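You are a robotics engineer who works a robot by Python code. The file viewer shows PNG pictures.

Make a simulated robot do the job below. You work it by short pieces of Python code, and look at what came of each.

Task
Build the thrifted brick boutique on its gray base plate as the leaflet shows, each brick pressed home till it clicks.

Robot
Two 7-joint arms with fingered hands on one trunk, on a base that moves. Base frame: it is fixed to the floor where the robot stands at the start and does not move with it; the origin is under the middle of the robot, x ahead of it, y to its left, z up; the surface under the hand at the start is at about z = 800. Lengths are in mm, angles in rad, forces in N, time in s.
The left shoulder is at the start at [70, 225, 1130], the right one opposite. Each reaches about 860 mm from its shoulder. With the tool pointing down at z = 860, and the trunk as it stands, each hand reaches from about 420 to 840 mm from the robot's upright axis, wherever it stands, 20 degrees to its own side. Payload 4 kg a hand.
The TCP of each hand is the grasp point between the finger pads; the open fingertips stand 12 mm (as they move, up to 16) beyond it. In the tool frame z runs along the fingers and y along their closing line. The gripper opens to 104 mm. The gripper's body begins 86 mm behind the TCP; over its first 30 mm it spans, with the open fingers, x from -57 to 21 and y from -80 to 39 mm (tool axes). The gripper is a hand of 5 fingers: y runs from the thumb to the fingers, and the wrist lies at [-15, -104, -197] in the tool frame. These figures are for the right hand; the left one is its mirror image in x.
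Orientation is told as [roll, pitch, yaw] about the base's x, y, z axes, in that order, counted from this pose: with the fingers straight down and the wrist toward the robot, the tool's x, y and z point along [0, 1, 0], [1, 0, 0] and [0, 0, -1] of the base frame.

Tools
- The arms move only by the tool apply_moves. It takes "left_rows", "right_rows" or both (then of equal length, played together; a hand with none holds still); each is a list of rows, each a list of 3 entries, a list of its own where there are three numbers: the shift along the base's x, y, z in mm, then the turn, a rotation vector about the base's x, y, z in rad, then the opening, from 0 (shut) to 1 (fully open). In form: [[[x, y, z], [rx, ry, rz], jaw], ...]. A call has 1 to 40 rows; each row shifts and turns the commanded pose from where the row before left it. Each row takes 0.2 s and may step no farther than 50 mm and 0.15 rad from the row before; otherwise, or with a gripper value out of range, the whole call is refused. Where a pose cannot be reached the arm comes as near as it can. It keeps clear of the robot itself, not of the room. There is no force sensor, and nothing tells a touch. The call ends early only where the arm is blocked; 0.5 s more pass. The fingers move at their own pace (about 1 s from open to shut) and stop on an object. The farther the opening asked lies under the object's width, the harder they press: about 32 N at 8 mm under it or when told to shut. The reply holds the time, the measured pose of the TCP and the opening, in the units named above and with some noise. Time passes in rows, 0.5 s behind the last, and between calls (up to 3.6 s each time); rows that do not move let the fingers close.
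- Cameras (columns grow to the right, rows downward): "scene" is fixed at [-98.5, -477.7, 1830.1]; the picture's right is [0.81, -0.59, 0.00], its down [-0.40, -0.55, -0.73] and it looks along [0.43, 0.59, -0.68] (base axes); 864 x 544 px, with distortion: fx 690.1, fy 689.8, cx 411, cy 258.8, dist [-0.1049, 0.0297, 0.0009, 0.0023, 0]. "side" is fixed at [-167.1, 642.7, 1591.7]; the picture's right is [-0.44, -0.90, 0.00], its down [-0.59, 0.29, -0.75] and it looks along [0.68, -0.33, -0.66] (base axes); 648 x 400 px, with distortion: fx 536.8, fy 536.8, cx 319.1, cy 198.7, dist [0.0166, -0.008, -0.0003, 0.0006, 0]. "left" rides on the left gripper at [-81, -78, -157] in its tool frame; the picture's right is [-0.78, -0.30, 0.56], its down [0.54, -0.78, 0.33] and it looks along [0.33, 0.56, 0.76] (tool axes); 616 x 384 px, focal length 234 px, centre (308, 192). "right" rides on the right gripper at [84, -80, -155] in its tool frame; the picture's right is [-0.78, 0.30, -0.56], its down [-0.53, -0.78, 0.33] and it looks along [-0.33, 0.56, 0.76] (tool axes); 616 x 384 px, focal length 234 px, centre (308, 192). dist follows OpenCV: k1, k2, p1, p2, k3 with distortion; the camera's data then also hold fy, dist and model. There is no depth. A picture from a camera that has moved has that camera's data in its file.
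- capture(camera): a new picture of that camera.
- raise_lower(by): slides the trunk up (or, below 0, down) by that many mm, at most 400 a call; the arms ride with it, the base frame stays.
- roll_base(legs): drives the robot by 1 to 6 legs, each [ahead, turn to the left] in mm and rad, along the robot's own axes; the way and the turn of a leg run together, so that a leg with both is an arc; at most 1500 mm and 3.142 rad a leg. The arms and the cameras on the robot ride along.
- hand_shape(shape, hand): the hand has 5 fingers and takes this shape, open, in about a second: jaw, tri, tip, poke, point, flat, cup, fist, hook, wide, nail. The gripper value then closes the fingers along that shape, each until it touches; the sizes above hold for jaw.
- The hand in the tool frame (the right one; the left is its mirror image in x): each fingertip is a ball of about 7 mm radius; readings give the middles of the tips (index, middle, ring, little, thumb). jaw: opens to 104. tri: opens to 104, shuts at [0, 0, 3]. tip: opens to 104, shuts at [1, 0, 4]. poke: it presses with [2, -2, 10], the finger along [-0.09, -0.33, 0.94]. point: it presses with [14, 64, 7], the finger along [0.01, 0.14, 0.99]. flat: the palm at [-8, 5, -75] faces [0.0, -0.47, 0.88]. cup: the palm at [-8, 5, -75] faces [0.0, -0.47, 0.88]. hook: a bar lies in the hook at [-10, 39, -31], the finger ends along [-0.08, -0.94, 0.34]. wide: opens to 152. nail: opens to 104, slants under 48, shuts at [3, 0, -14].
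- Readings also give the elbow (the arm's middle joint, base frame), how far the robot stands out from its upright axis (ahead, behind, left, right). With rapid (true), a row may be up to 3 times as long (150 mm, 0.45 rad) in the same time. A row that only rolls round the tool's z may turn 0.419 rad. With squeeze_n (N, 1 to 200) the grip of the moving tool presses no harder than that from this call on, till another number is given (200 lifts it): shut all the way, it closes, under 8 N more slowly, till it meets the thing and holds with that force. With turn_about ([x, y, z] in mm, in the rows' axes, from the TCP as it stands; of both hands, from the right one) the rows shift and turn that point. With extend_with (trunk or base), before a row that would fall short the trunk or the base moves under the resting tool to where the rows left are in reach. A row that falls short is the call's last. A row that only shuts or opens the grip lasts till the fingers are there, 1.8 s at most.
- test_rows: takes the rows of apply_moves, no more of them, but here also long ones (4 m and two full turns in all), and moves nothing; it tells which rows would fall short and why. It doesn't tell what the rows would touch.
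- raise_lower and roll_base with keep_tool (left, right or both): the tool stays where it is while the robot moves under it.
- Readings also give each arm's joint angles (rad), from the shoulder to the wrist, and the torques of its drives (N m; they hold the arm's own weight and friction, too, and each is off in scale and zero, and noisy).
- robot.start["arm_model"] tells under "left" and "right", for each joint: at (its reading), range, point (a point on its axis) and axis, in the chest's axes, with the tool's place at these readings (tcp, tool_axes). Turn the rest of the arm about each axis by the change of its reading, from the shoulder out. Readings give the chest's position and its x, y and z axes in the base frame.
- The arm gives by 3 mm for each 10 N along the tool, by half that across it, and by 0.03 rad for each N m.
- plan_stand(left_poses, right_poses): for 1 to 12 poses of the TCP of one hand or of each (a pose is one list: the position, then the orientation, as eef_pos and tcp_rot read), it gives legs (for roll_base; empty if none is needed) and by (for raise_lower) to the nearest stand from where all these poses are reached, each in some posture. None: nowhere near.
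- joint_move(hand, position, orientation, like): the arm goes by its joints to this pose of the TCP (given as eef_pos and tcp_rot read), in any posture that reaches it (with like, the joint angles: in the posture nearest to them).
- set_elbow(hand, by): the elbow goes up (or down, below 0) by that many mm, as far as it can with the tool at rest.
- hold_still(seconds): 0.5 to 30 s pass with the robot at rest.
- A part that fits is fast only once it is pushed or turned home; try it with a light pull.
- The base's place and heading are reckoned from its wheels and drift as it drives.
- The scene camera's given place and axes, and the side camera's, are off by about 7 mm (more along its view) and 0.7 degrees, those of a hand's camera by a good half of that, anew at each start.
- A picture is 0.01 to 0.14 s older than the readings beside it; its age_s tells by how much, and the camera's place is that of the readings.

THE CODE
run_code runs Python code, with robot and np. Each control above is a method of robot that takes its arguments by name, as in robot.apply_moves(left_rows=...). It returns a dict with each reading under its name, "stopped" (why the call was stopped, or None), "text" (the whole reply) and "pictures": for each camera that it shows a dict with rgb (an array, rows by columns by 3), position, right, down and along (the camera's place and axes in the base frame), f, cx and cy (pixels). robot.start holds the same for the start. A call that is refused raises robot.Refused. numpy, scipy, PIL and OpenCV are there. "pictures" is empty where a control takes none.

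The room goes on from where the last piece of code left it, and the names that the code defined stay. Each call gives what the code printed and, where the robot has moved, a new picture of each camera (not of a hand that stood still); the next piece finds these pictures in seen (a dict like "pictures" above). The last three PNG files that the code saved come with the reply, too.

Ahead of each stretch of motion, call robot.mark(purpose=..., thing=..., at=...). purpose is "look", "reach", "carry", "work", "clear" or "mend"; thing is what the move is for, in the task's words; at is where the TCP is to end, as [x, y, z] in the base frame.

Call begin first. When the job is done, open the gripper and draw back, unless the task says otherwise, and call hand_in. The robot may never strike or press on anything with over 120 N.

Request:
begin()

```text
The code runs in /workdir/runs/start0.
t: 0.0
left_eef_pos: [347.9, 501.8, 1055.2]
left_tcp_rot: [-0.003, 0.002, 0.001]
left_gripper_width: 103.7
left_shape: jaw
left_fingertips: [[-6.4, 57.7, 2.5], [10.7, 58.9, 4.1], [28.0, 59.8, 0.1], [42.8, 56.8, -19.2], [-0.2, -60.3, 1.8]]
left_joint angles: [-0.243, 1.14, 1.093, 2.073, 1.407, -1.833, 0.117]
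left_joint torques: [4.16, 13.54, 6.45, 0.0, -0.07, 0.82, 0.15]
left_elbow: [48.9, 533.1, 1008.3]
right_eef_pos: [507.1, 27.7, 1054.4]
right_tcp_rot: [0.001, 0.0, 0.001]
right_gripper_width: 103.8
right_shape: jaw
right_fingertips: [[6.1, 57.8, 3.6], [-11.1, 58.7, 3.5], [-28.0, 58.6, -0.2], [-42.8, 57.3, -19.0], [0.9, -59.0, 2.1]]
right_joint angles: [1.653, 0.243, -1.278, 1.812, -2.082, 1.813, -1.719]
right_joint torques: [17.93, 0.38, 5.99, -3.81, -0.78, 0.26, 0.16]
right_elbow: [392.3, -284.9, 1162.7]
trunk travel left (down, up): [-625.0, 315.0]
robot x, y, heading: [0.8, -1.5, -0.0]
stands out: [584.0, 270.0, 596.0, 348.0]
chest position: [0.0, 0.3, 1130.5]
chest axes: [[1.0, 0.0, -0.0001], [0.0, 1.0, -0.0002], [0.0001, 0.0002, 1.0]]
at 0 s; pictures: scene, right, left, side
```

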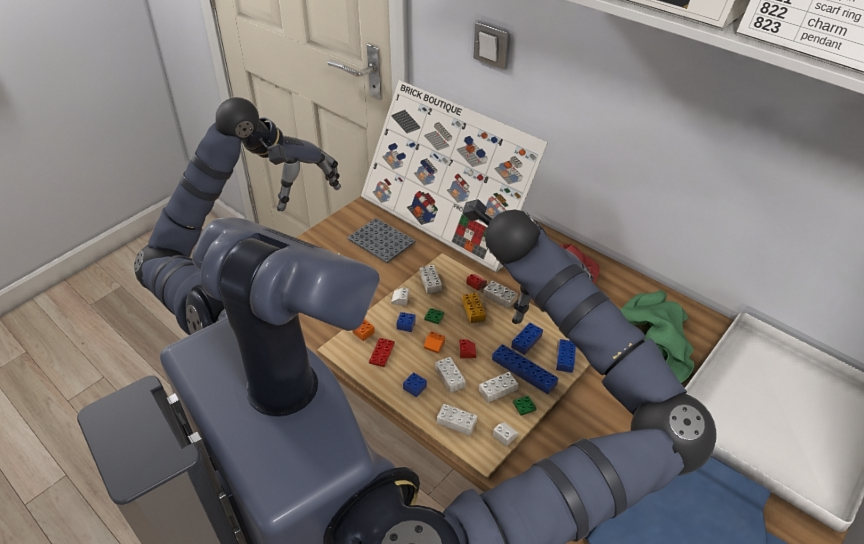

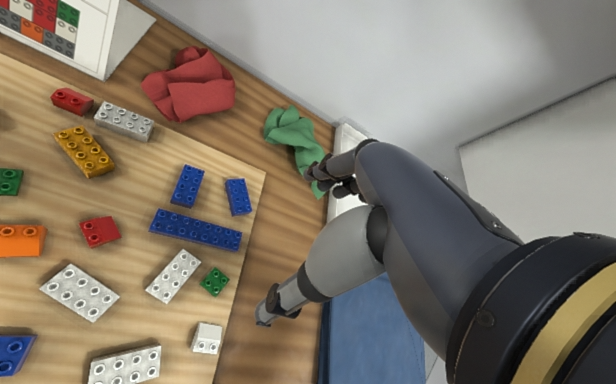

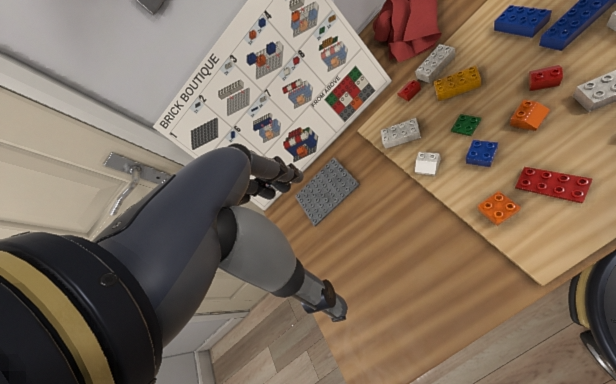

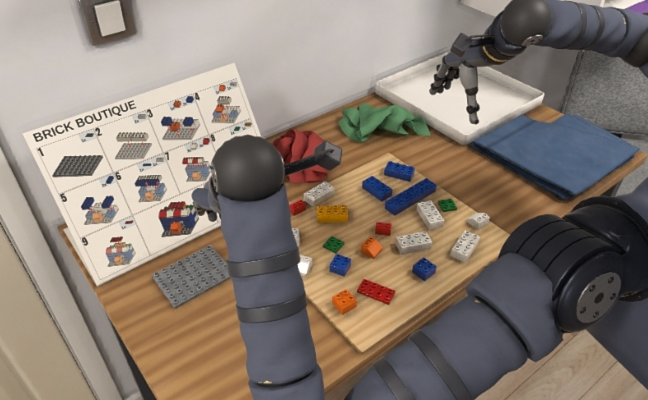

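```python
import numpy as np, cv2
from PIL import Image
print(robot.start.keys())
P=robot.start['pictures']
for k,v in P.items():
    print(k,{kk:(vv if kk!='rgb' else vv.shape) for kk,vv in v.items()})
def crop(p,box,s,name):
    im=Image.fromarray(p['rgb'] if isinstance(p,dict) else p).crop(box)
    im=im.resize((int(im.width*s),int(im.height*s)),Image.BICUBIC); im.save(name); return im
crop(P['scene'],(350,70,560,280),5,'a.png')
crop(P['side'],(15,55,275,295),4,'b.png')
crop(P['left'],(145,0,400,230),4,'c.png')
print(robot.start['arm_model'])
```

```text
dict_keys(['stopped', 'text', 't', 'left_eef_pos', 'left_tcp_rot', 'left_gripper_width', 'left_shape', 'left_fingertips', 'left_joint angles', 'left_joint torques', 'left_elbow', 'right_eef_pos', 'right_tcp_rot', 'right_gripper_width', 'right_shape', 'right_fingertips', 'right_joint angles', 'right_joint torques', 'right_elbow', 'trunk travel left (down, up)', 'robot x, y, heading', 'stands out', 'chest position', 'chest axes', 'pictures', 'arm_model'])
scene {'position': array([ -98.5, -477.7, 1830.1]), 'right': array([ 0.8073, -0.5901,  0.    ]), 'down': array([-0.4012, -0.5489, -0.7333]), 'along': array([ 0.4328,  0.592 , -0.6799]), 'f': 690.1, 'cx': 411.0, 'cy': 258.8, 'fy': 689.8, 'dist': array([-0.1049,  0.0297,  0.0009,  0.0023,  0.    ]), 'model': 'radial', 'age_s': 0.046, 'rgb': (544, 864, 3)}
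right {'position': array([ 428.2,  109.8, 1210.3]), 'right': array([ 0.2957, -0.776 ,  0.5571]), 'down': array([-0.7769, -0.5347, -0.3327]), 'along': array([ 0.556 , -0.3344, -0.7609]), 'f': 233.5, 'cx': 308.0, 'cy': 192.0, 'age_s': 0.044, 'rgb': (384, 616, 3)}
left {'position': array([ 268.3,  421.4, 1212.5]), 'right': array([-0.2968, -0.7759, -0.5566]), 'down': array([-0.7763,  0.5355, -0.3325]), 'along': array([ 0.556 ,  0.3336, -0.7613]), 'f': 233.5, 'cx': 308.0, 'cy': 192.0, 'age_s': 0.042, 'rgb': (384, 616, 3)}
side {'position': array([-167.1,  642.7, 1591.7]), 'right': array([-0.4401, -0.898 ,  0.    ]), 'down': array([-0.5894,  0.2889, -0.7544]), 'along': array([ 0.6775, -0.332 , -0.6564]), 'f': 536.8, 'cx': 319.1, 'cy': 198.7, 'fy': 536.8, 'dist': array([ 0.0166, -0.008 , -0.0003,  0.0006,  0.    ]), 'model': 'radial', 'age_s': 0.082, 'rgb': (400, 648, 3)}
{'left': {'at': [-0.2433, 1.14022, 1.09223, 2.07293, 1.40761, -1.83242, 0.11694], 'range': [[-1.15192, 2.96706], [-0.40143, 2.56563], [-2.56563, 2.56563], [0.03491, 2.51327], [-2.86234, 2.86234], [-2.00713, 2.00713], [-3.00197, 3.00197]], 'point': [[69.8, 154.8, 0.1], [69.8, 224.8, 0.1], [59.9, 314.7, -40.0], [49.5, 532.1, -120.1], [114.5, 540.4, -42.9], [243.1, 516.6, 122.4], [276.2, 516.6, 78.4]], 'axis': [[0.0, -1.0, -0.0002], [0.9706, 0.0, -0.2407], [0.1005, -0.9088, 0.4049], [0.7608, -0.1921, -0.6199], [-0.6104, 0.1128, -0.784], [-0.094, -0.9931, -0.0697], [-0.602, 0.0009, 0.7985]], 'slides': [False, False, False, False, False, False, False], 'tcp': [347.6, 501.4, -74.9], 'tool_axes': [[0.0008, 1.0, -0.0005], [1.0, -0.0008, 0.0002], [0.0002, -0.0005, -1.0]]}, 'right': {'at': [1.653, 0.24347, -1.27828, 1.812, -2.08183, 1.8141, -1.7188], 'range': [[-1.15192, 2.96706], [-0.40143, 2.56563], [-2.56563, 2.56563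], [0.03491, 2.51327], [-2.86234, 2.86234], [-2.00713, 2.00713], [-3.00197, 3.00197]], 'point': [[69.8, -155.2, 0.0], [69.8, -225.2, 0.0], [165.6, -249.1, 7.9], [393.2, -286.2, 32.5], [409.9, -191.2, 63.1], [403.4, 11.1, 121.9], [436.5, 11.1, 77.9]], 'axis': [[0.0, -1.0, -0.0002], [0.0822, 0.0002, -0.9966], [0.9672, -0.241, 0.0798], [-0.148, -0.28, 0.9485], [-0.0307, 0.9599, 0.2786], [-0.7898, 0.1475, -0.5953], [0.6019, 0.0001, -0.7986]], 'slides': [False, False, False, False, False, False, False], 'tcp': [507.9, 26.2, -75.4], 'tool_axes': [[0.0, 1.0, 0.0001], [1.0, 0.0, 0.0001], [0.0001, 0.0001, -1.0]]}}
at 0 s; pictures: a.png, b.png, c.png
```

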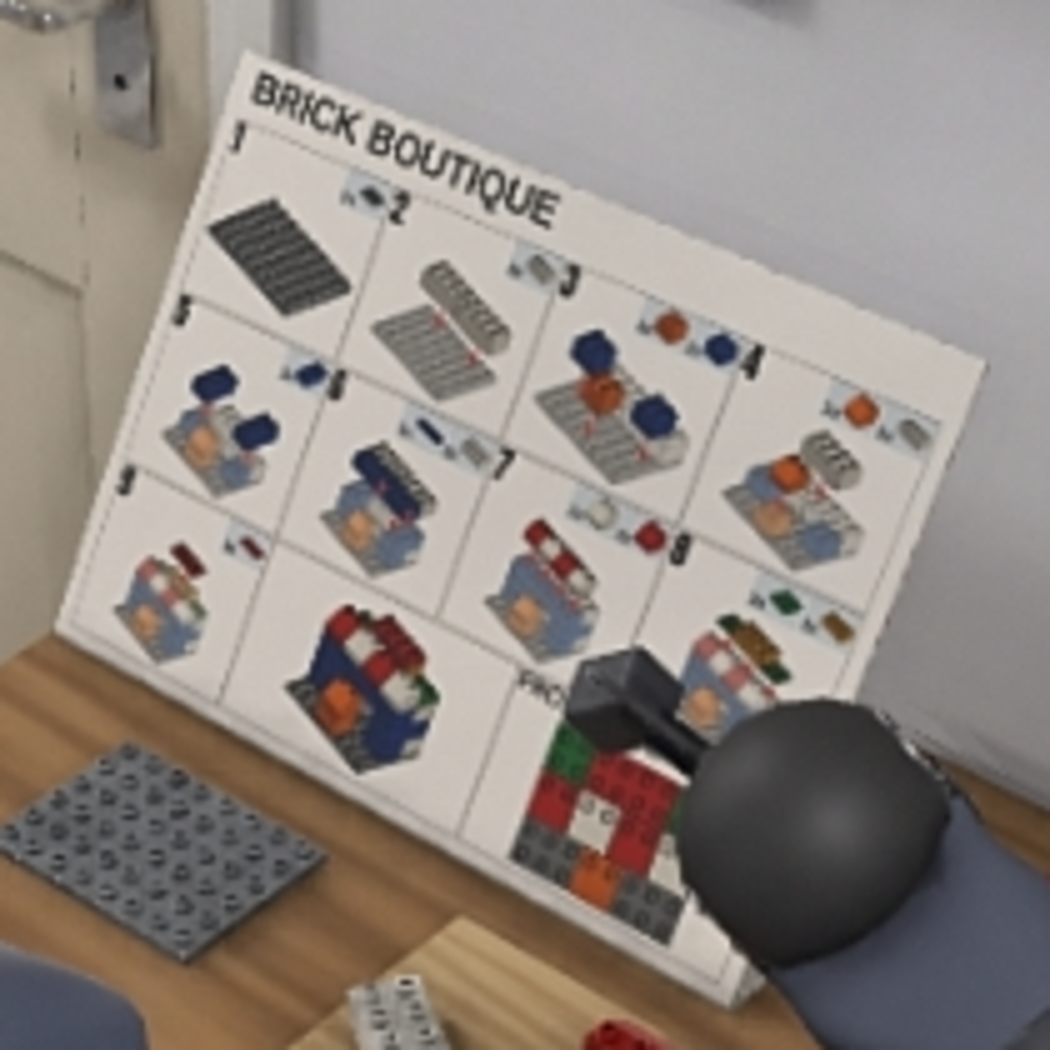

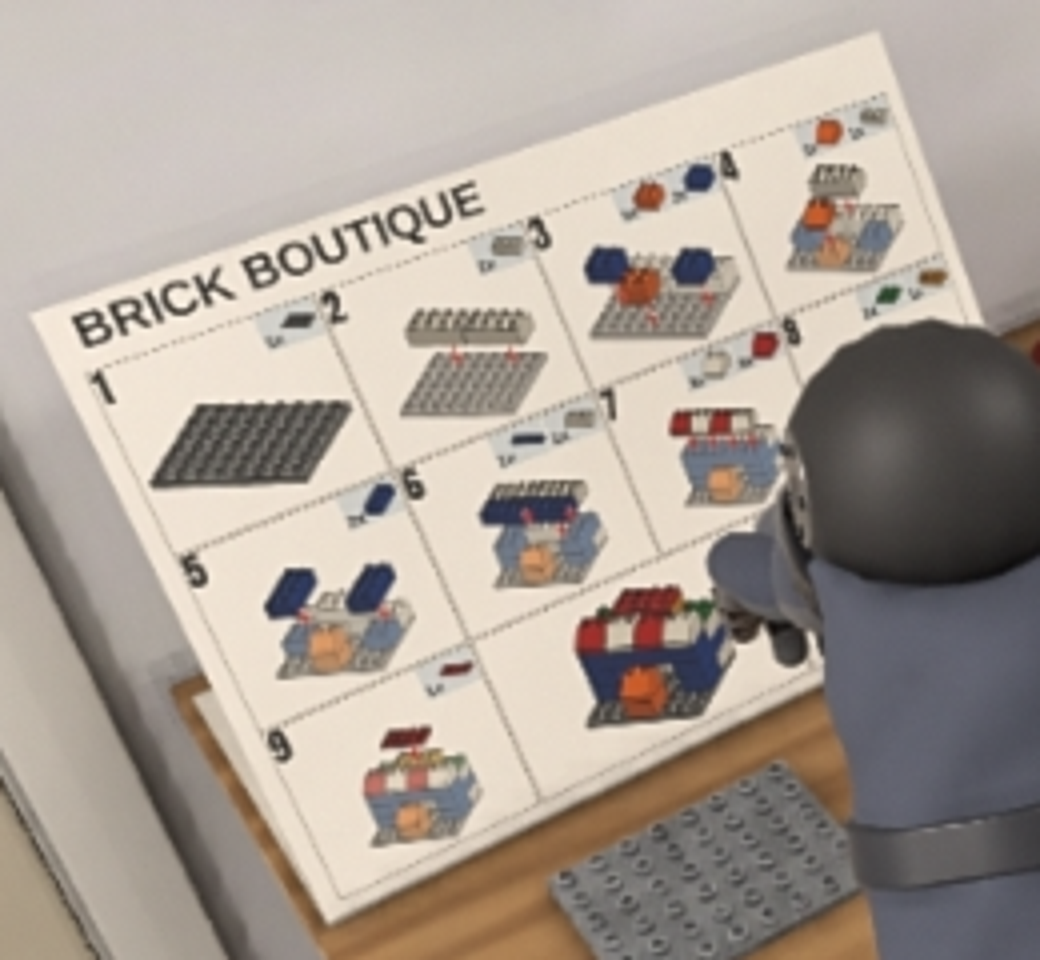

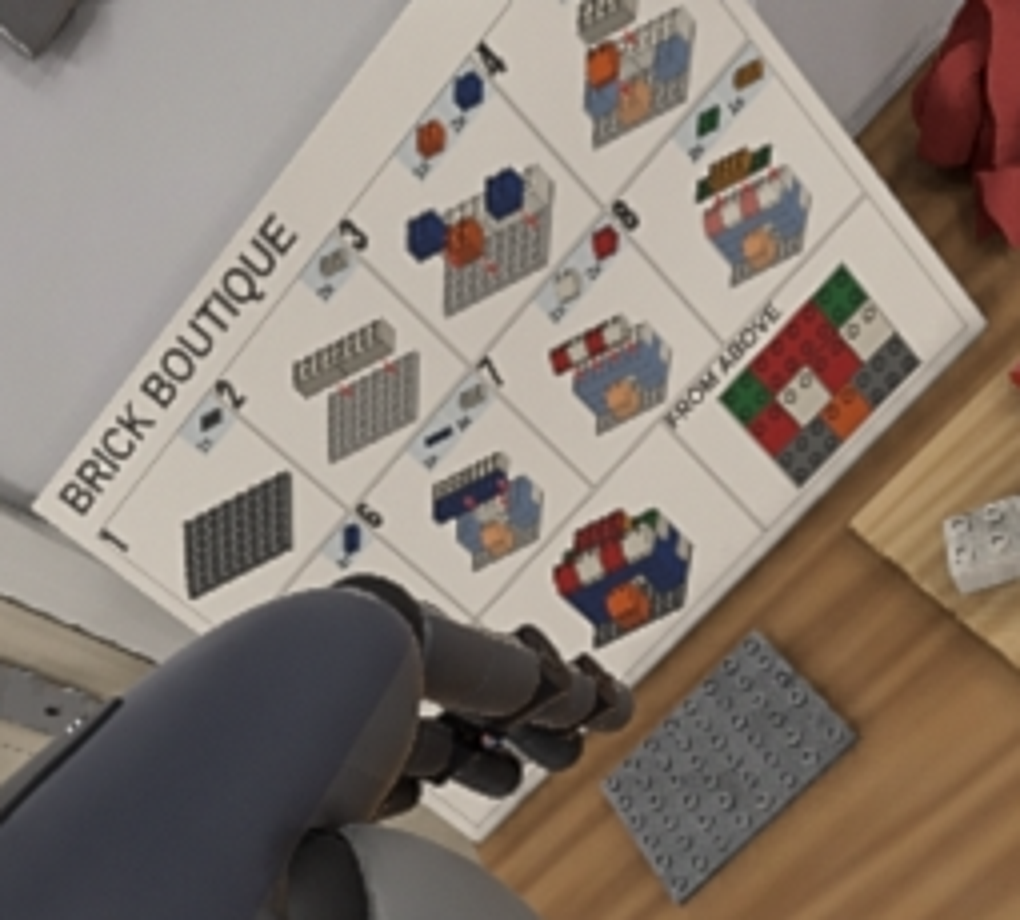

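```python
def cap(c):
    r=robot.capture(camera=c)
    return r['pictures'][c]
def avg(c,n=6):
    ps=[cap(c) for _ in range(n)]
    p=dict(ps[-1]); p['rgb']=np.clip(np.mean([q['rgb'].astype(float) for q in ps],0)+.5,0,255).astype(np.uint8)
    for k in ('position','right','down','along'): p[k]=np.mean([q[k] for q in ps],0)
    return p
A0={c:avg(c) for c in ('scene','side','left','right')}
crop(A0['scene'],(330,210,610,470),4,'a.png')
crop(A0['right'],(0,60,300,384),3.3,'b.png')
crop(A0['left'],(280,0,616,260),3.5,'c.png')
r=robot.capture(camera='left');print(r['text'])
```

```text
taken
at 0 s; pictures: a.png, b.png, c.png
```

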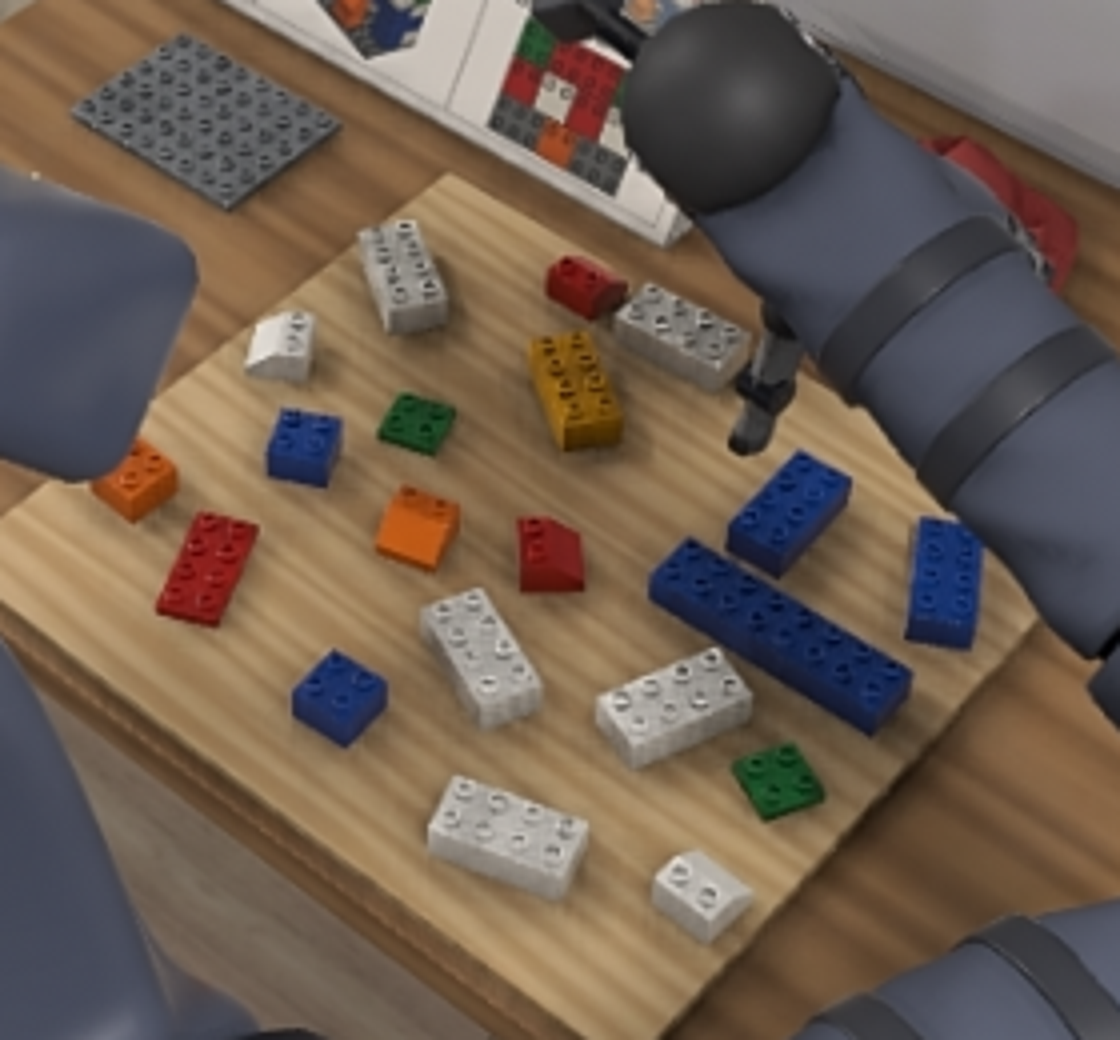

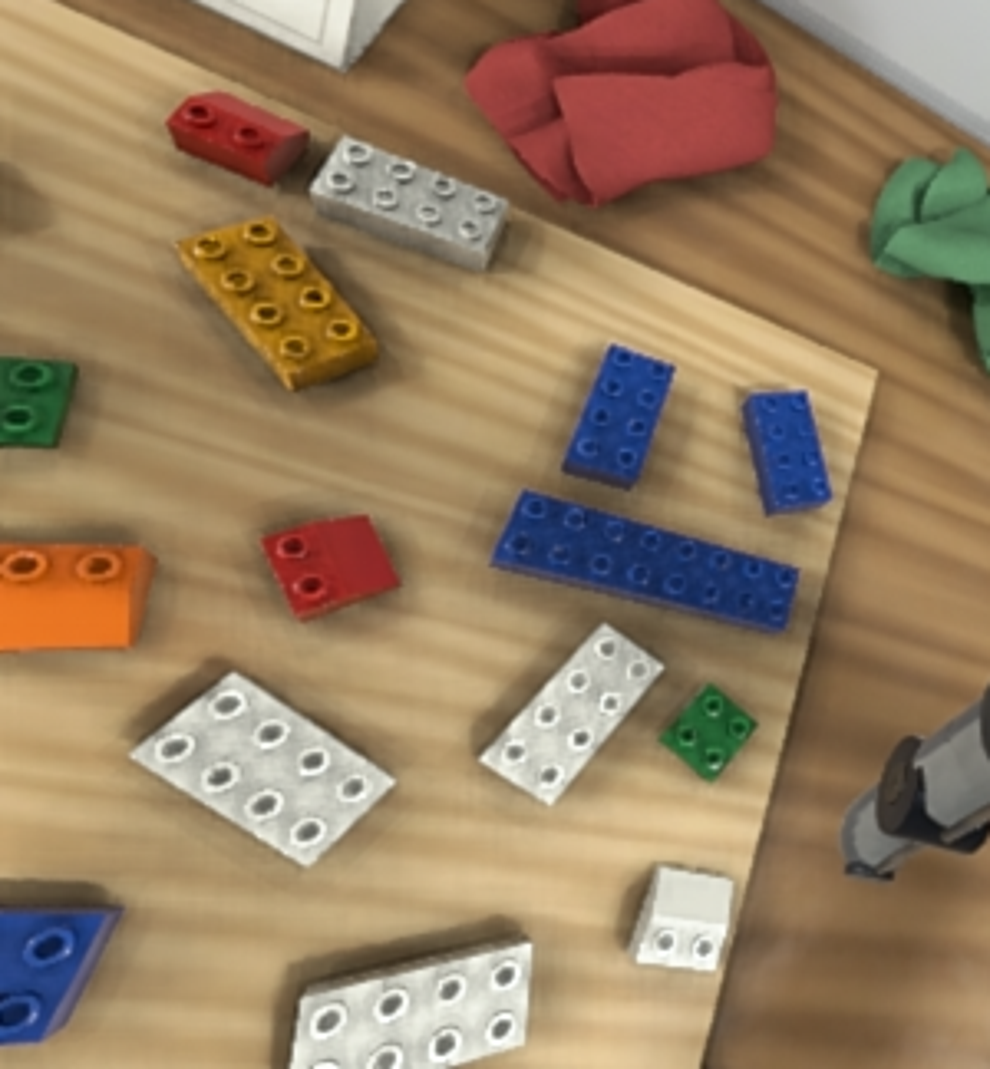

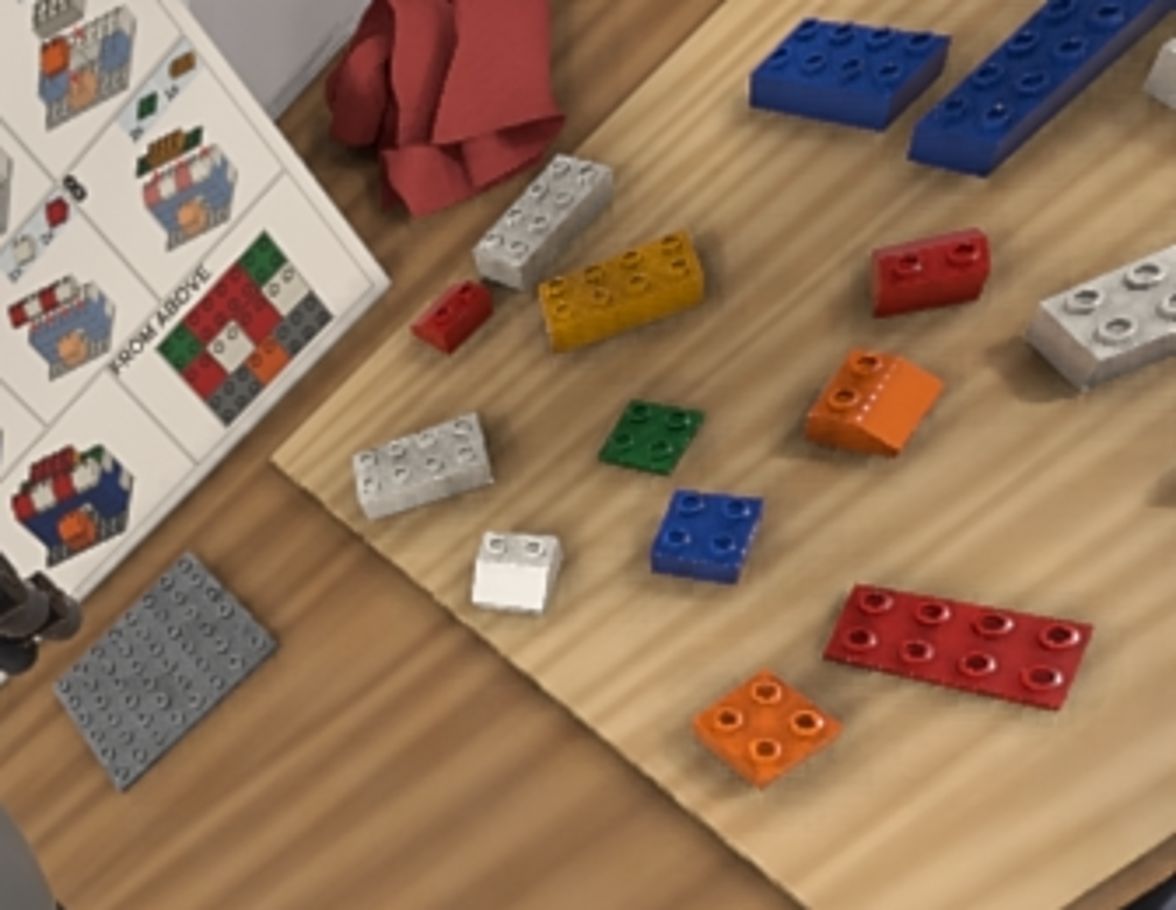

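```python
from scipy.spatial.transform import Rotation as Rot
from scipy.optimize import least_squares
def Rc(p): return np.array([p['right'],p['down'],p['along']],float)
def proj(p,X):
    X=np.atleast_2d(np.array(X,float)); c=(X-p['position'])@Rc(p).T
    x=c[:,0]/c[:,2]; y=c[:,1]/c[:,2]
    if 'dist' in p:
        k1,k2,p1,p2,k3=p['dist']; r2=x*x+y*y; d=1+k1*r2+k2*r2*r2+k3*r2**3
        x,y=x*d+2*p1*x*y+p2*(r2+2*x*x), y*d+p1*(r2+2*y*y)+2*p2*x*y
    return np.stack([p['f']*x+p['cx'],p.get('fy',p['f'])*y+p['cy']],1)
def ray(p,uv):
    uv=np.atleast_2d(np.array(uv,float))
    K=np.array([[p['f'],0,p['cx']],[0,p.get('fy',p['f']),p['cy']],[0,0,1.]])
    n=cv2.undistortPoints(uv.reshape(-1,1,2),K,np.array(p.get('dist',np.zeros(5)),float)).reshape(-1,2)
    d=np.c_[n,np.ones(len(n))]@Rc(p); return d/np.linalg.norm(d,axis=1,keepdims=True)
def onz(p,uv,z):
    d=ray(p,uv); t=(z-p['position'][2])/d[:,2]; return p['position']+d*t[:,None]
def tri(obs):
    A=np.zeros((3,3));b=np.zeros(3)
    for p,uv in obs:
        d=ray(p,uv)[0];M=np.eye(3)-np.outer(d,d);A+=M;b+=M@p['position']
    X=np.linalg.solve(A,b); return X,[np.round(proj(p,X)[0]-uv,1) for p,uv in obs]
S,SD,L,R=A0['scene'],A0['side'],A0['left'],A0['right']
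sc=lambda x,y:(350+x/5-.5,70+y/5-.5); sd=lambda x,y:(15+x/4-.5,55+y/4-.5); lf=lambda x,y:(145+x/4-.5,y/4-.5)
TL=tri([(S,sc(246,50)),(SD,sd(30,314)),(L,lf(32,510))]);print(TL)
TR=tri([(S,sc(988,361)),(SD,sd(879,31))]);print(TR)
BL=tri([(S,sc(55,630)),(SD,sd(329,922)),(L,lf(475,842))]);print(BL)
BR=tri([(S,sc(730,1008)),(L,lf(987,322))]);print(BR)
for o in ([(S,sc(127,741)),(SD,sd(550,880)),(L,lf(603,785))],[(S,sc(328,856)),(SD,sd(778,760)),(L,lf(755,629))],[(S,sc(187,960)),(L,lf(857,735))]):
    print(tri(o))
def rect(p,O,U,V,w,h,s):
    uu,vv=np.meshgrid((np.arange(int(w*s))+.5)/s,(np.arange(int(h*s))+.5)/s)
    X=O+uu[...,None]*U+vv[...,None]*V
    m=proj(p,X.reshape(-1,3)).reshape(uu.shape+(2,)).astype(np.float32)
    return cv2.remap(p['rgb'],m[...,0],m[...,1],cv2.INTER_CUBIC)
def rectH(p,c4,W,H):
    # c4 pixel corners TL,TR,BR,BL
    d=ray(p,c4)@Rc(p).T; n=(d[:,:2]/d[:,2:]).astype(np.float32)
    Hm=cv2.getPerspectiveTransform(np.float32([[0,0],[W,0],[W,H],[0,H]]),n)
    uu,vv=np.meshgrid(np.arange(W)+.5,np.arange(H)+.5)
    q=np.stack([uu,vv,np.ones_like(uu)],-1).reshape(-1,3)@Hm.T; q/=q[:,2:]
    m=proj(p,p['position']+q@Rc(p)*500).reshape(H,W,2).astype(np.float32)
    return cv2.remap(p['rgb'],m[...,0],m[...,1],cv2.INTER_LANCZOS4)
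C=[TL[0],TR[0],BR[0],BL[0]]
print(np.linalg.norm(C[0]-C[1]),np.linalg.norm(C[0]-C[3]))
Image.fromarray(rectH(S,[sc(246,50),sc(988,361),sc(730,1008),sc(55,630)],1400,1000)).save('a.png')
Image.fromarray(rectH(SD,[sd(30,314),sd(879,31),proj(SD,C[2])[0],sd(329,922)],1400,1000)).save('b.png')
Image.fromarray(rectH(L,[lf(32,510),proj(L,C[1])[0],lf(987,322),lf(475,842)],1400,1000)).save('c.png')
```

```text
(array([ 760.39941822,  761.33103301, 1051.1115865 ]), [array([ -3.4, -10.3]), array([3.3, 5.9]), array([ 9., -2.])])
(array([ 853.09489034,  337.94677924, 1048.54178573]), [array([ 1.9, -6. ]), array([2.9, 5.6])])
(array([623.23574823, 736.03834909, 773.28425203]), [array([-2. , -7.8]), array([-0.6,  5.9]), array([ 6.2, -3.7])])
(array([715.61856407, 309.90571525, 766.89059056]), [array([ 1.6, -3. ]), array([2.3, 2.3])])
(array([603.24215946, 634.82894814, 772.02669797]), [array([-0.8, -6.6]), array([-0.8,  6.2]), array([ 4.9, -3.5])])
(array([636.95255767, 507.78099899, 767.46037524]), [array([ 1.1, -6. ]), array([-0.4,  5.9]), array([ 3.8, -2.2])])
(array([549.37513222, 500.23704018, 737.72425167]), [array([ 0.8, -0.8]), array([0.6, 1. ])])
433.4204434182488 310.8723532306514
at 0 s; pictures: a.png, b.png, c.png
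```

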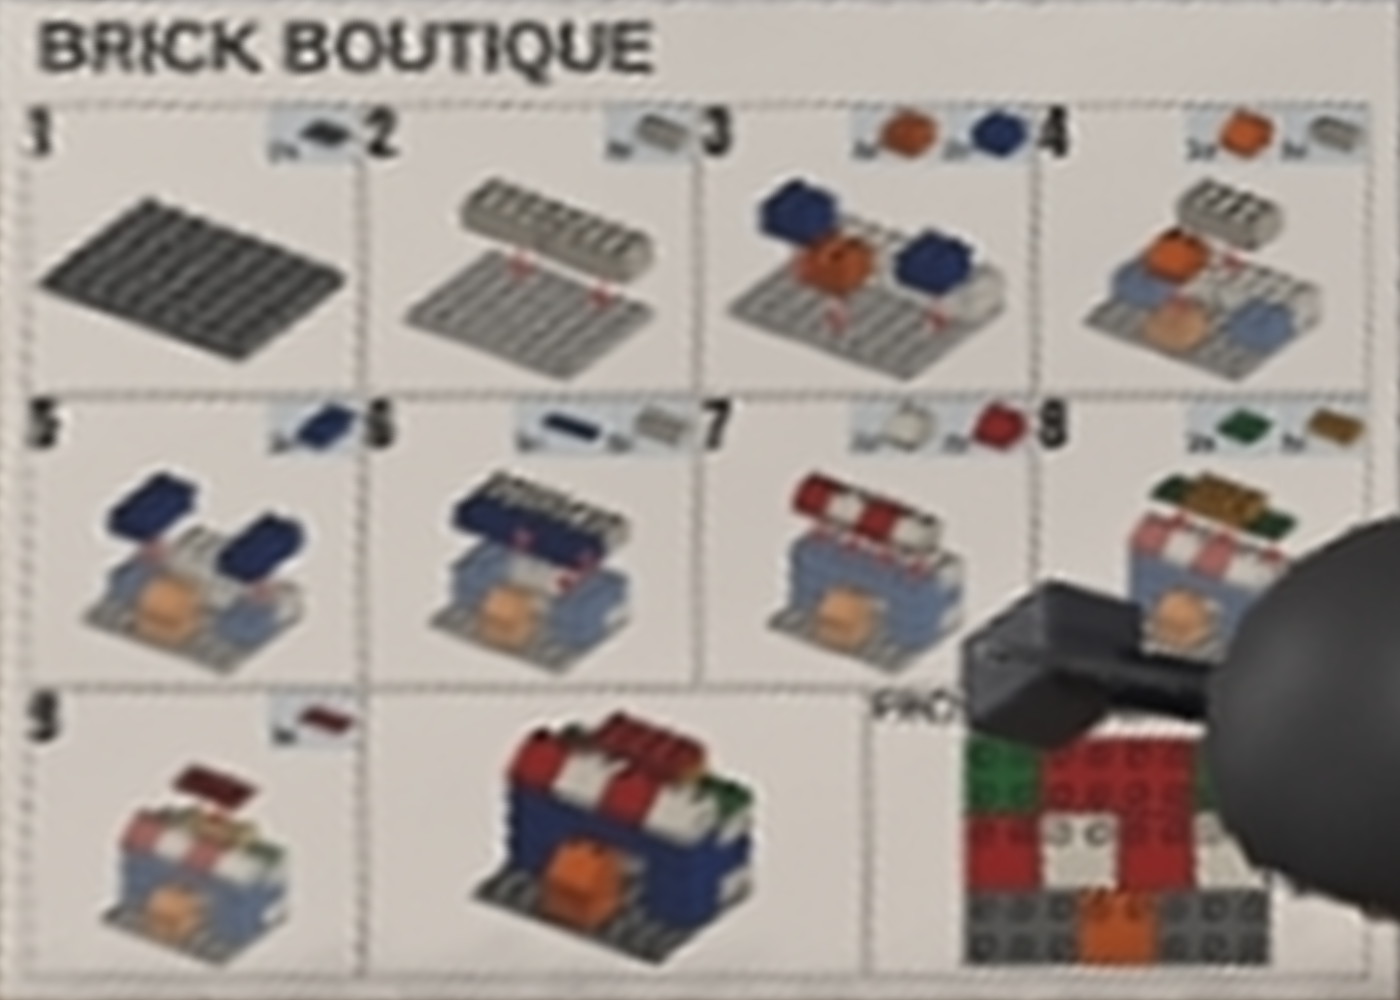

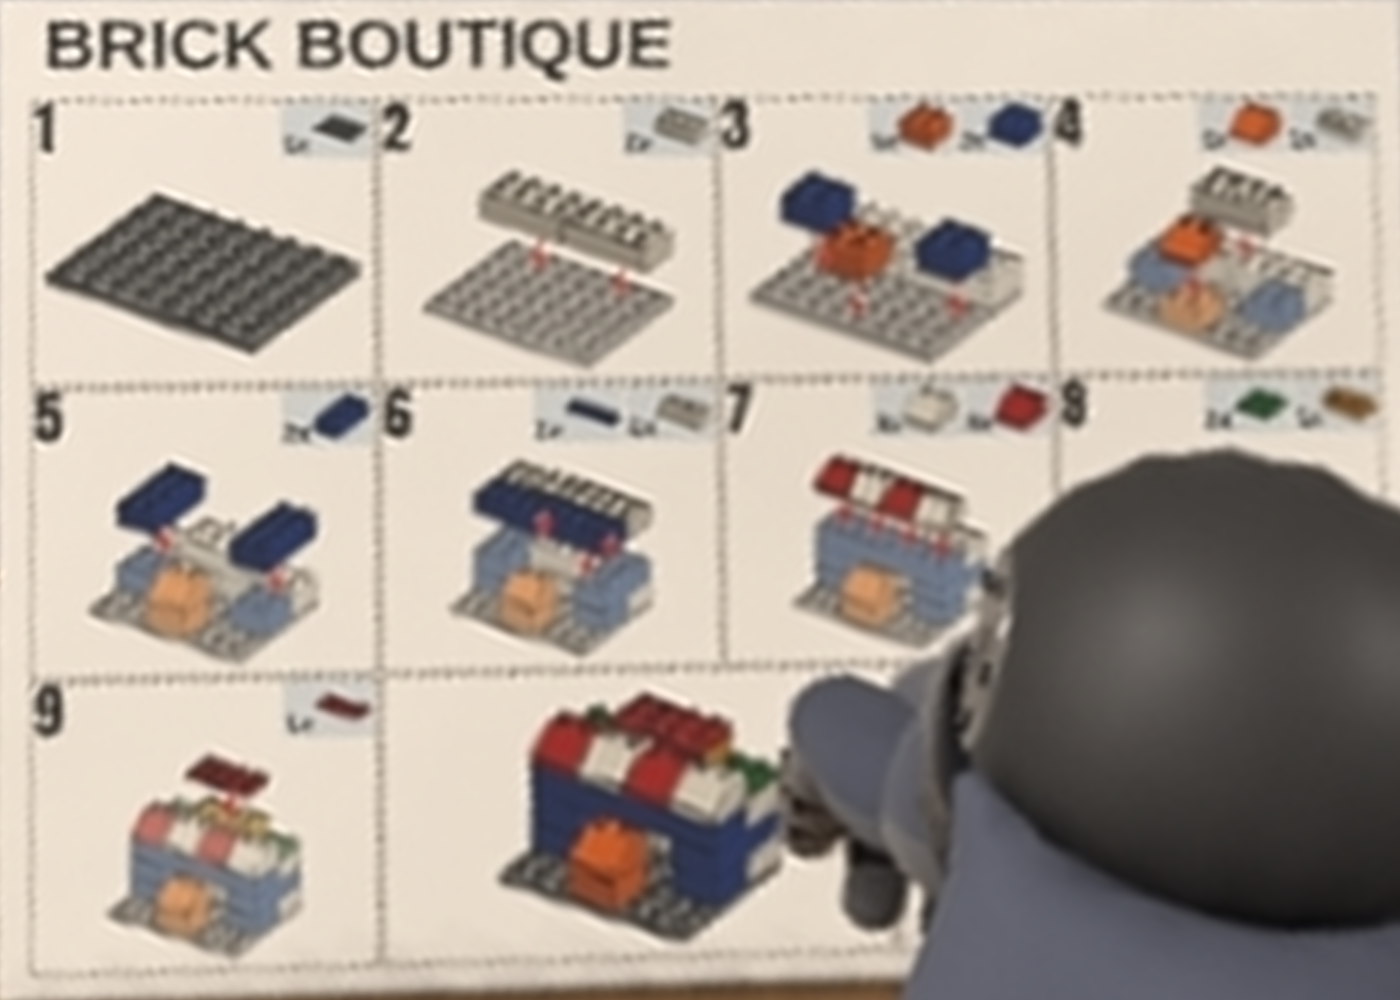

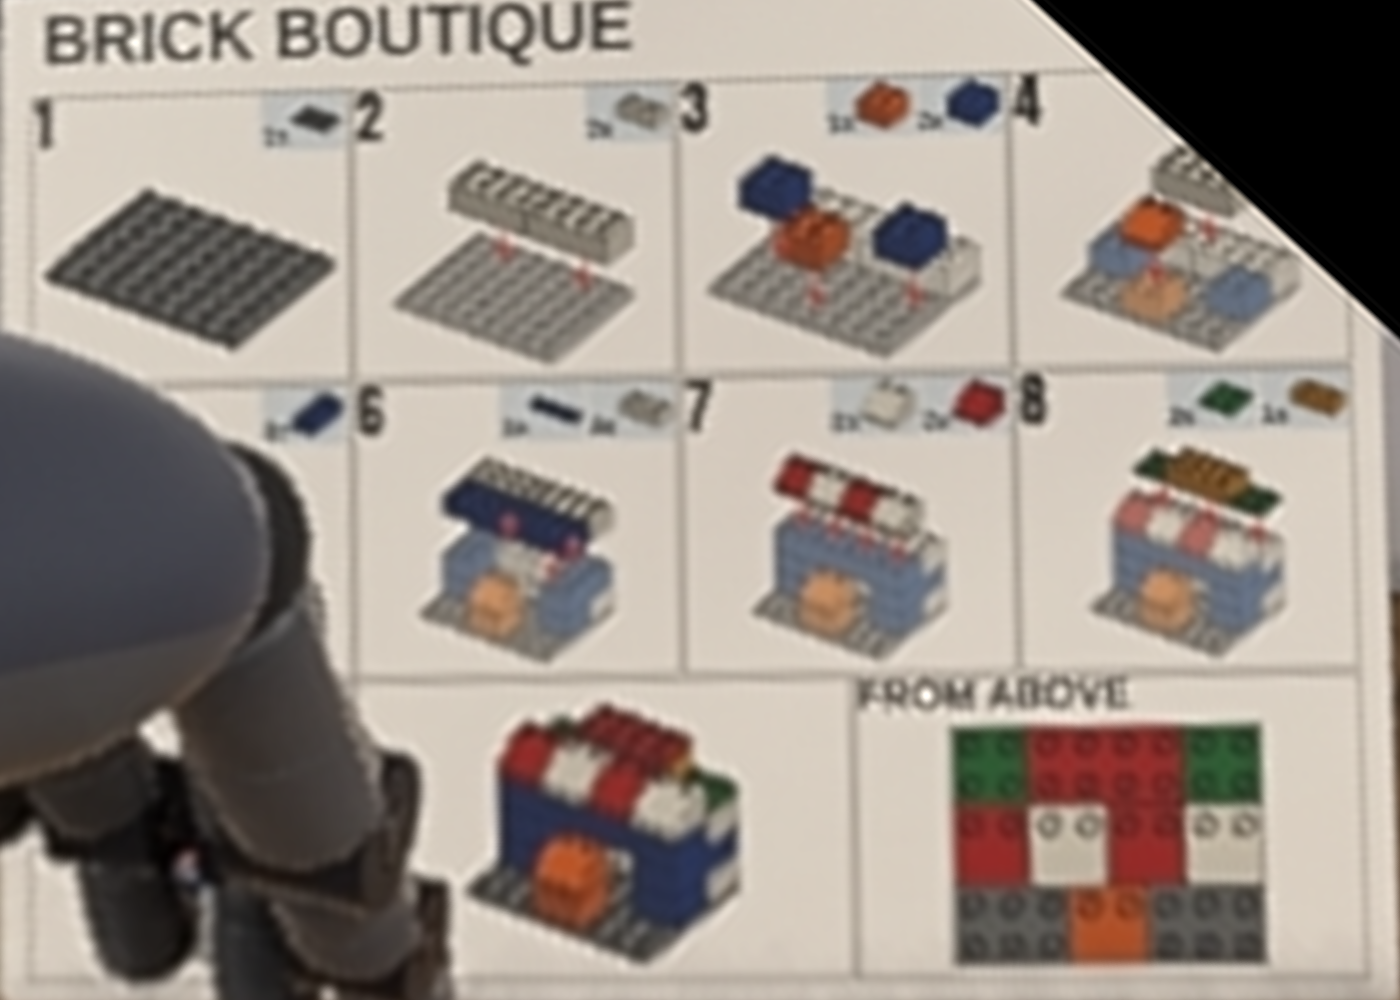

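```python
crop(A0['side'],(140,140,510,350),3.6,'a.png')
crop(A0['left'],(285,145,375,235),10,'b.png')
crop(A0['right'],(240,120,480,340),4,'c.png')
import multiprocessing; print(multiprocessing.cpu_count(), cv2.__version__)
import time
```

```text
2 4.12.0
at 0 s; pictures: a.png, b.png, c.png
```

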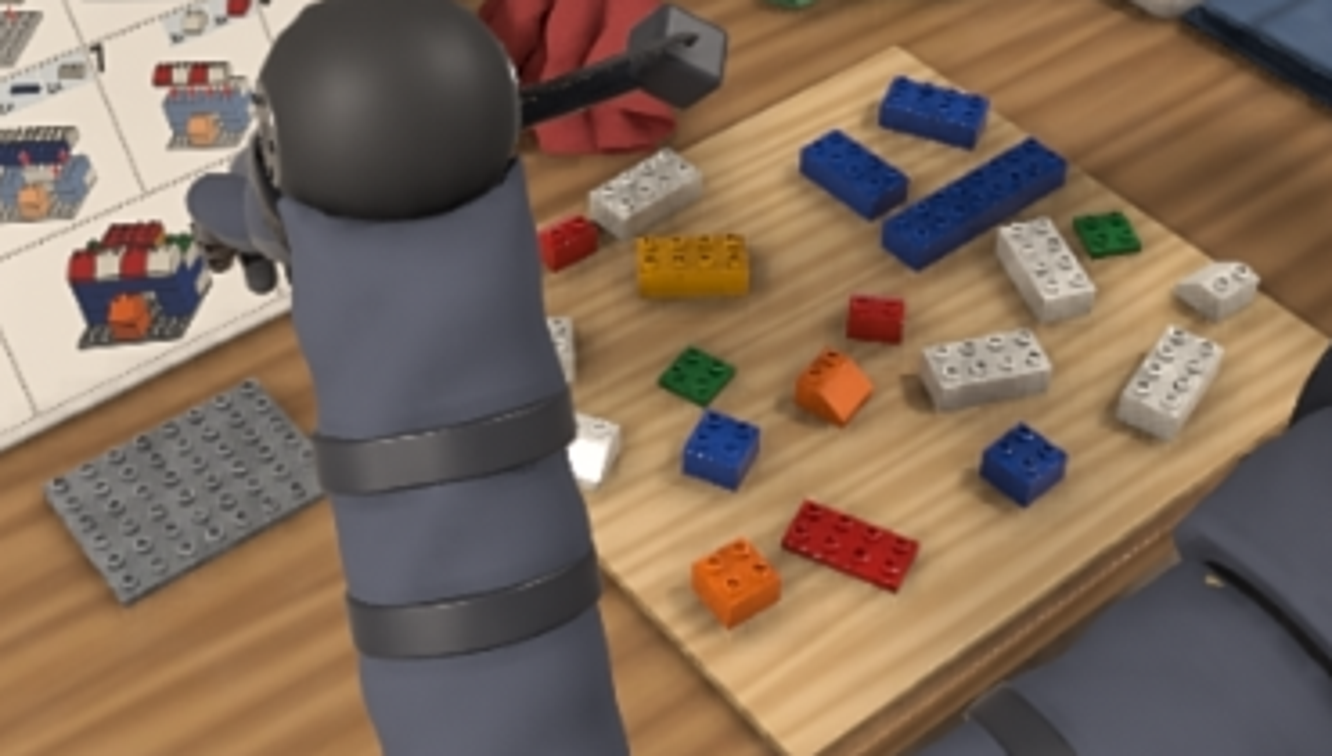

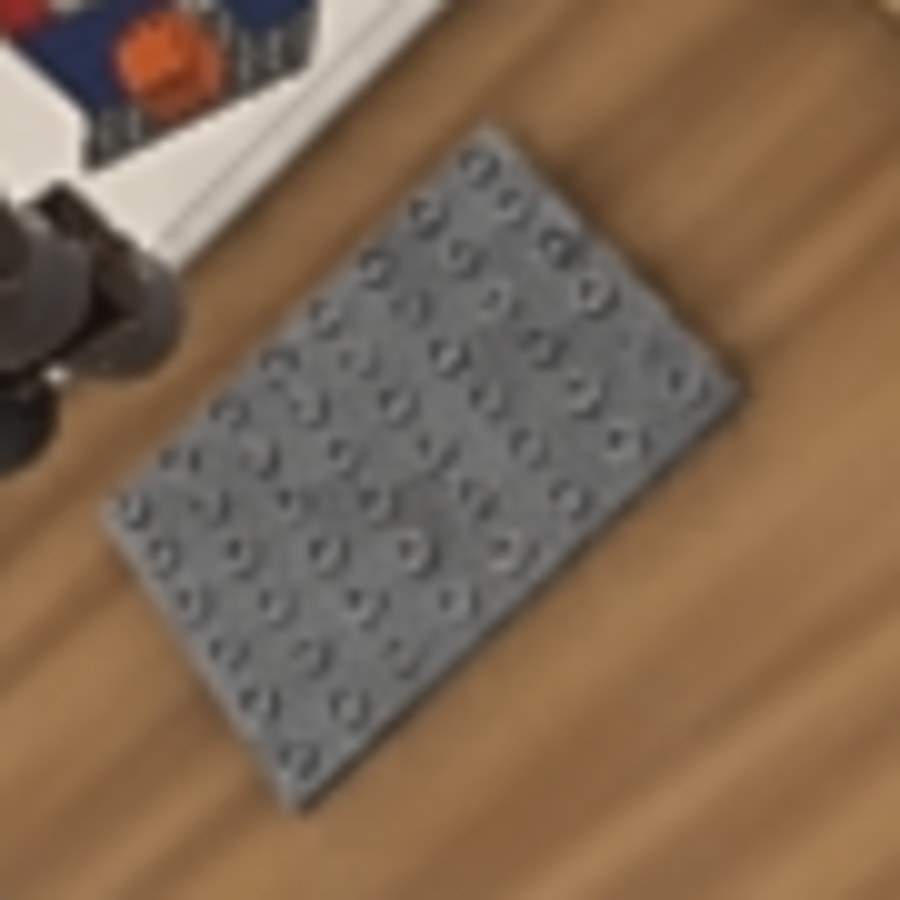

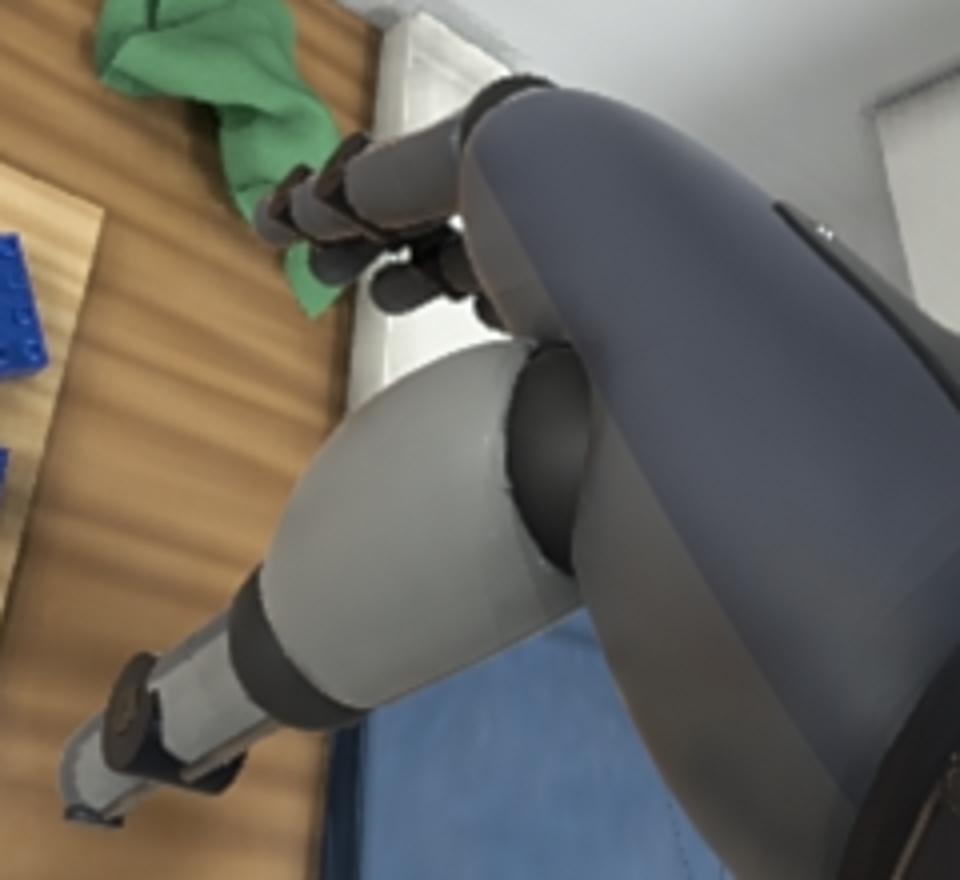

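```python
def mk(x0,y0,s): return lambda x,y:(x0+x/s-.5,y0+y/s-.5)
cv={'scene':mk(330,210,4),'right':mk(0,60,3.3),'left':mk(280,0,3.5),'side':mk(140,140,3.6)}
N_=None
OB={'Y':[(574,376),(280,296),(620,275),(693,254)],
'G1':[(417,420),N_,(652,433),(697,371)],'G2':[(778,777),(710,731),N_,(1107,230)],
'B22a':[(305,433),N_,(708,525),(721,438)],'B22b':[(340,682),N_,N_,(1023,454)],
'O22':[N_,N_,(766,724),(736,569)],'RP':[(208,565),N_,(955,643),(851,541)],
'B28':[(780,622),(650,560),N_,(975,193)],'B24a':[(790,500),(620,410),(850,55),(854,164)],
'B24b':[(946,572),(790,450),N_,(935,102)],'W1':[(402,263),N_,(422,453),N_],
'W2':[(682,326),(412,192),(542,208),(645,183)],'W3':[(480,646),(262,767),N_,(986,358)],
'W4':[(674,697),(572,713),N_,(1045,259)],'W5':[(509,820),(412,1025),N_,(1171,372)],
'bc1':[(451,174),N_,(271,458),N_],'bc2':[(1040,616),(878,372),N_,(897,45)]}
cn=['scene','right','left','side']
pts={k:[(c,cv[c](*o)) for c,o in zip(cn,v) if o] for k,v in OB.items()}
pts['TL']=[('scene',sc(246,50)),('side',sd(30,314)),('left',lf(32,510))]
pts['TR']=[('scene',sc(988,361)),('side',sd(879,31))]
pts['BL']=[('scene',sc(55,630)),('side',sd(329,922)),('left',lf(475,842))]
pts['BR']=[('scene',sc(730,1008)),('left',lf(987,322)),('right',cv['right'](345,70))]
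pts['p1']=[('scene',sc(127,741)),('side',sd(550,880)),('left',lf(603,785))]
pts['p2']=[('scene',sc(328,856)),('side',sd(778,760)),('left',lf(755,629))]
pts['p3']=[('scene',sc(187,957)),('left',lf(855,733))]
pts['p4']=[('scene',cv['scene'](72,113)),('side',cv['side'](124,598)),('left',mk(285,145,10)(297,808))]
def corr(p,d):
    # d: shift (3) and turn (3) in the camera's own axes
    q=dict(p); M=Rc(p); q['position']=p['position']+np.array(d[:3])@M
    M2=Rot.from_rotvec(d[3:6]).as_matrix().T@M
    q['right'],q['down'],q['along']=M2; return q
keys=list(pts)
X0=np.array([tri([(A0[c],uv) for c,uv in pts[k]])[0] for k in keys])
sig={'scene':[5,5,9,.008,.008,.008],'side':[5,5,9,.008,.008,.008],'left':[3,3,4,.005,.005,.005],'right':[3,3,4,.005,.005,.005]}
def res(x):
    cams={c:corr(A0[c],x[6*i:6*i+6]) for i,c in enumerate(cn)}
    X=x[24:].reshape(-1,3); r=[]
    for k,Xk in zip(keys,X):
        for c,uv in pts[k]: r+=list((proj(cams[c],Xk)[0]-uv)/.6)
    for i,c in enumerate(cn): r+=list(x[6*i:6*i+6]/sig[c])
    zs=[X[keys.index(k),2] for k in ['Y','B22a','B22b','O22','B28','B24a','B24b','W1','W2','W3','W4','W5']]
    r+=list((zs-np.mean(zs))/1.)
    return np.array(r)
s=least_squares(res,np.r_[np.zeros(24),X0.ravel()],x_scale='jac')
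np.set_printoptions(precision=3,suppress=True,linewidth=160)
print(s.x[:24].reshape(4,6),np.sqrt(np.mean(s.fun**2)))
XB=dict(zip(keys,s.x[24:].reshape(-1,3)))
for k in keys: print(k,XB[k].round(1))
print(np.linalg.norm(XB['p1']-XB['p2']),np.linalg.norm(XB['p3']-XB['p2']),np.linalg.norm(XB['p3']-XB['p4']),np.linalg.norm(XB['p1']-XB['p4']))
DC={c:s.x[6*i:6*i+6].copy() for i,c in enumerate(cn)}
```

```text
[[-26.429  -6.963   7.418   0.016  -0.003  -0.017]
 [  8.306  -0.639  12.045  -0.     -0.014  -0.   ]
 [  0.582   3.484   1.785  -0.005  -0.001  -0.007]
 [ -0.21   -6.526   6.671  -0.016  -0.003  -0.01 ]] 2.061395229887449
Y [560.5 258.9 833.2]
G1 [486.6 293.7 819.4]
G2 [484.4  24.6 821.8]
B22a [428.  308.9 832.8]
B22b [351.7 173.2 832.8]
O22 [348.  342.4 833.3]
RP [348.6 276.2 817.7]
B28 [536.2  85.6 833. ]
B24a [590.4 135.7 833.2]
B24b [619.3  59.5 833.5]
W1 [539.5 376.4 834. ]
W2 [628.8 257.2 833.1]
W3 [417.2 154.2 832.9]
W4 [468.7  79.8 833.3]
W5 [366.2  69.4 833.5]
bc1 [620.4 440.7 809.8]
bc2 [690.5  35.9 804.4]
TL [ 727.   762.7 1067.3]
TR [ 815.3  360.7 1070.7]
BL [588.4 731.8 807.2]
BR [679.1 325.2 808.3]
p1 [568.  634.1 808.7]
p2 [599.6 514.  805.9]
p3 [506.9 491.8 807.9]
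p4 [480.1 614.8 805. ]
124.20049696910866 95.35322987720264 125.83385184233423 90.09383792085346
at 0 s; pictures: none, as the robot has not moved
```

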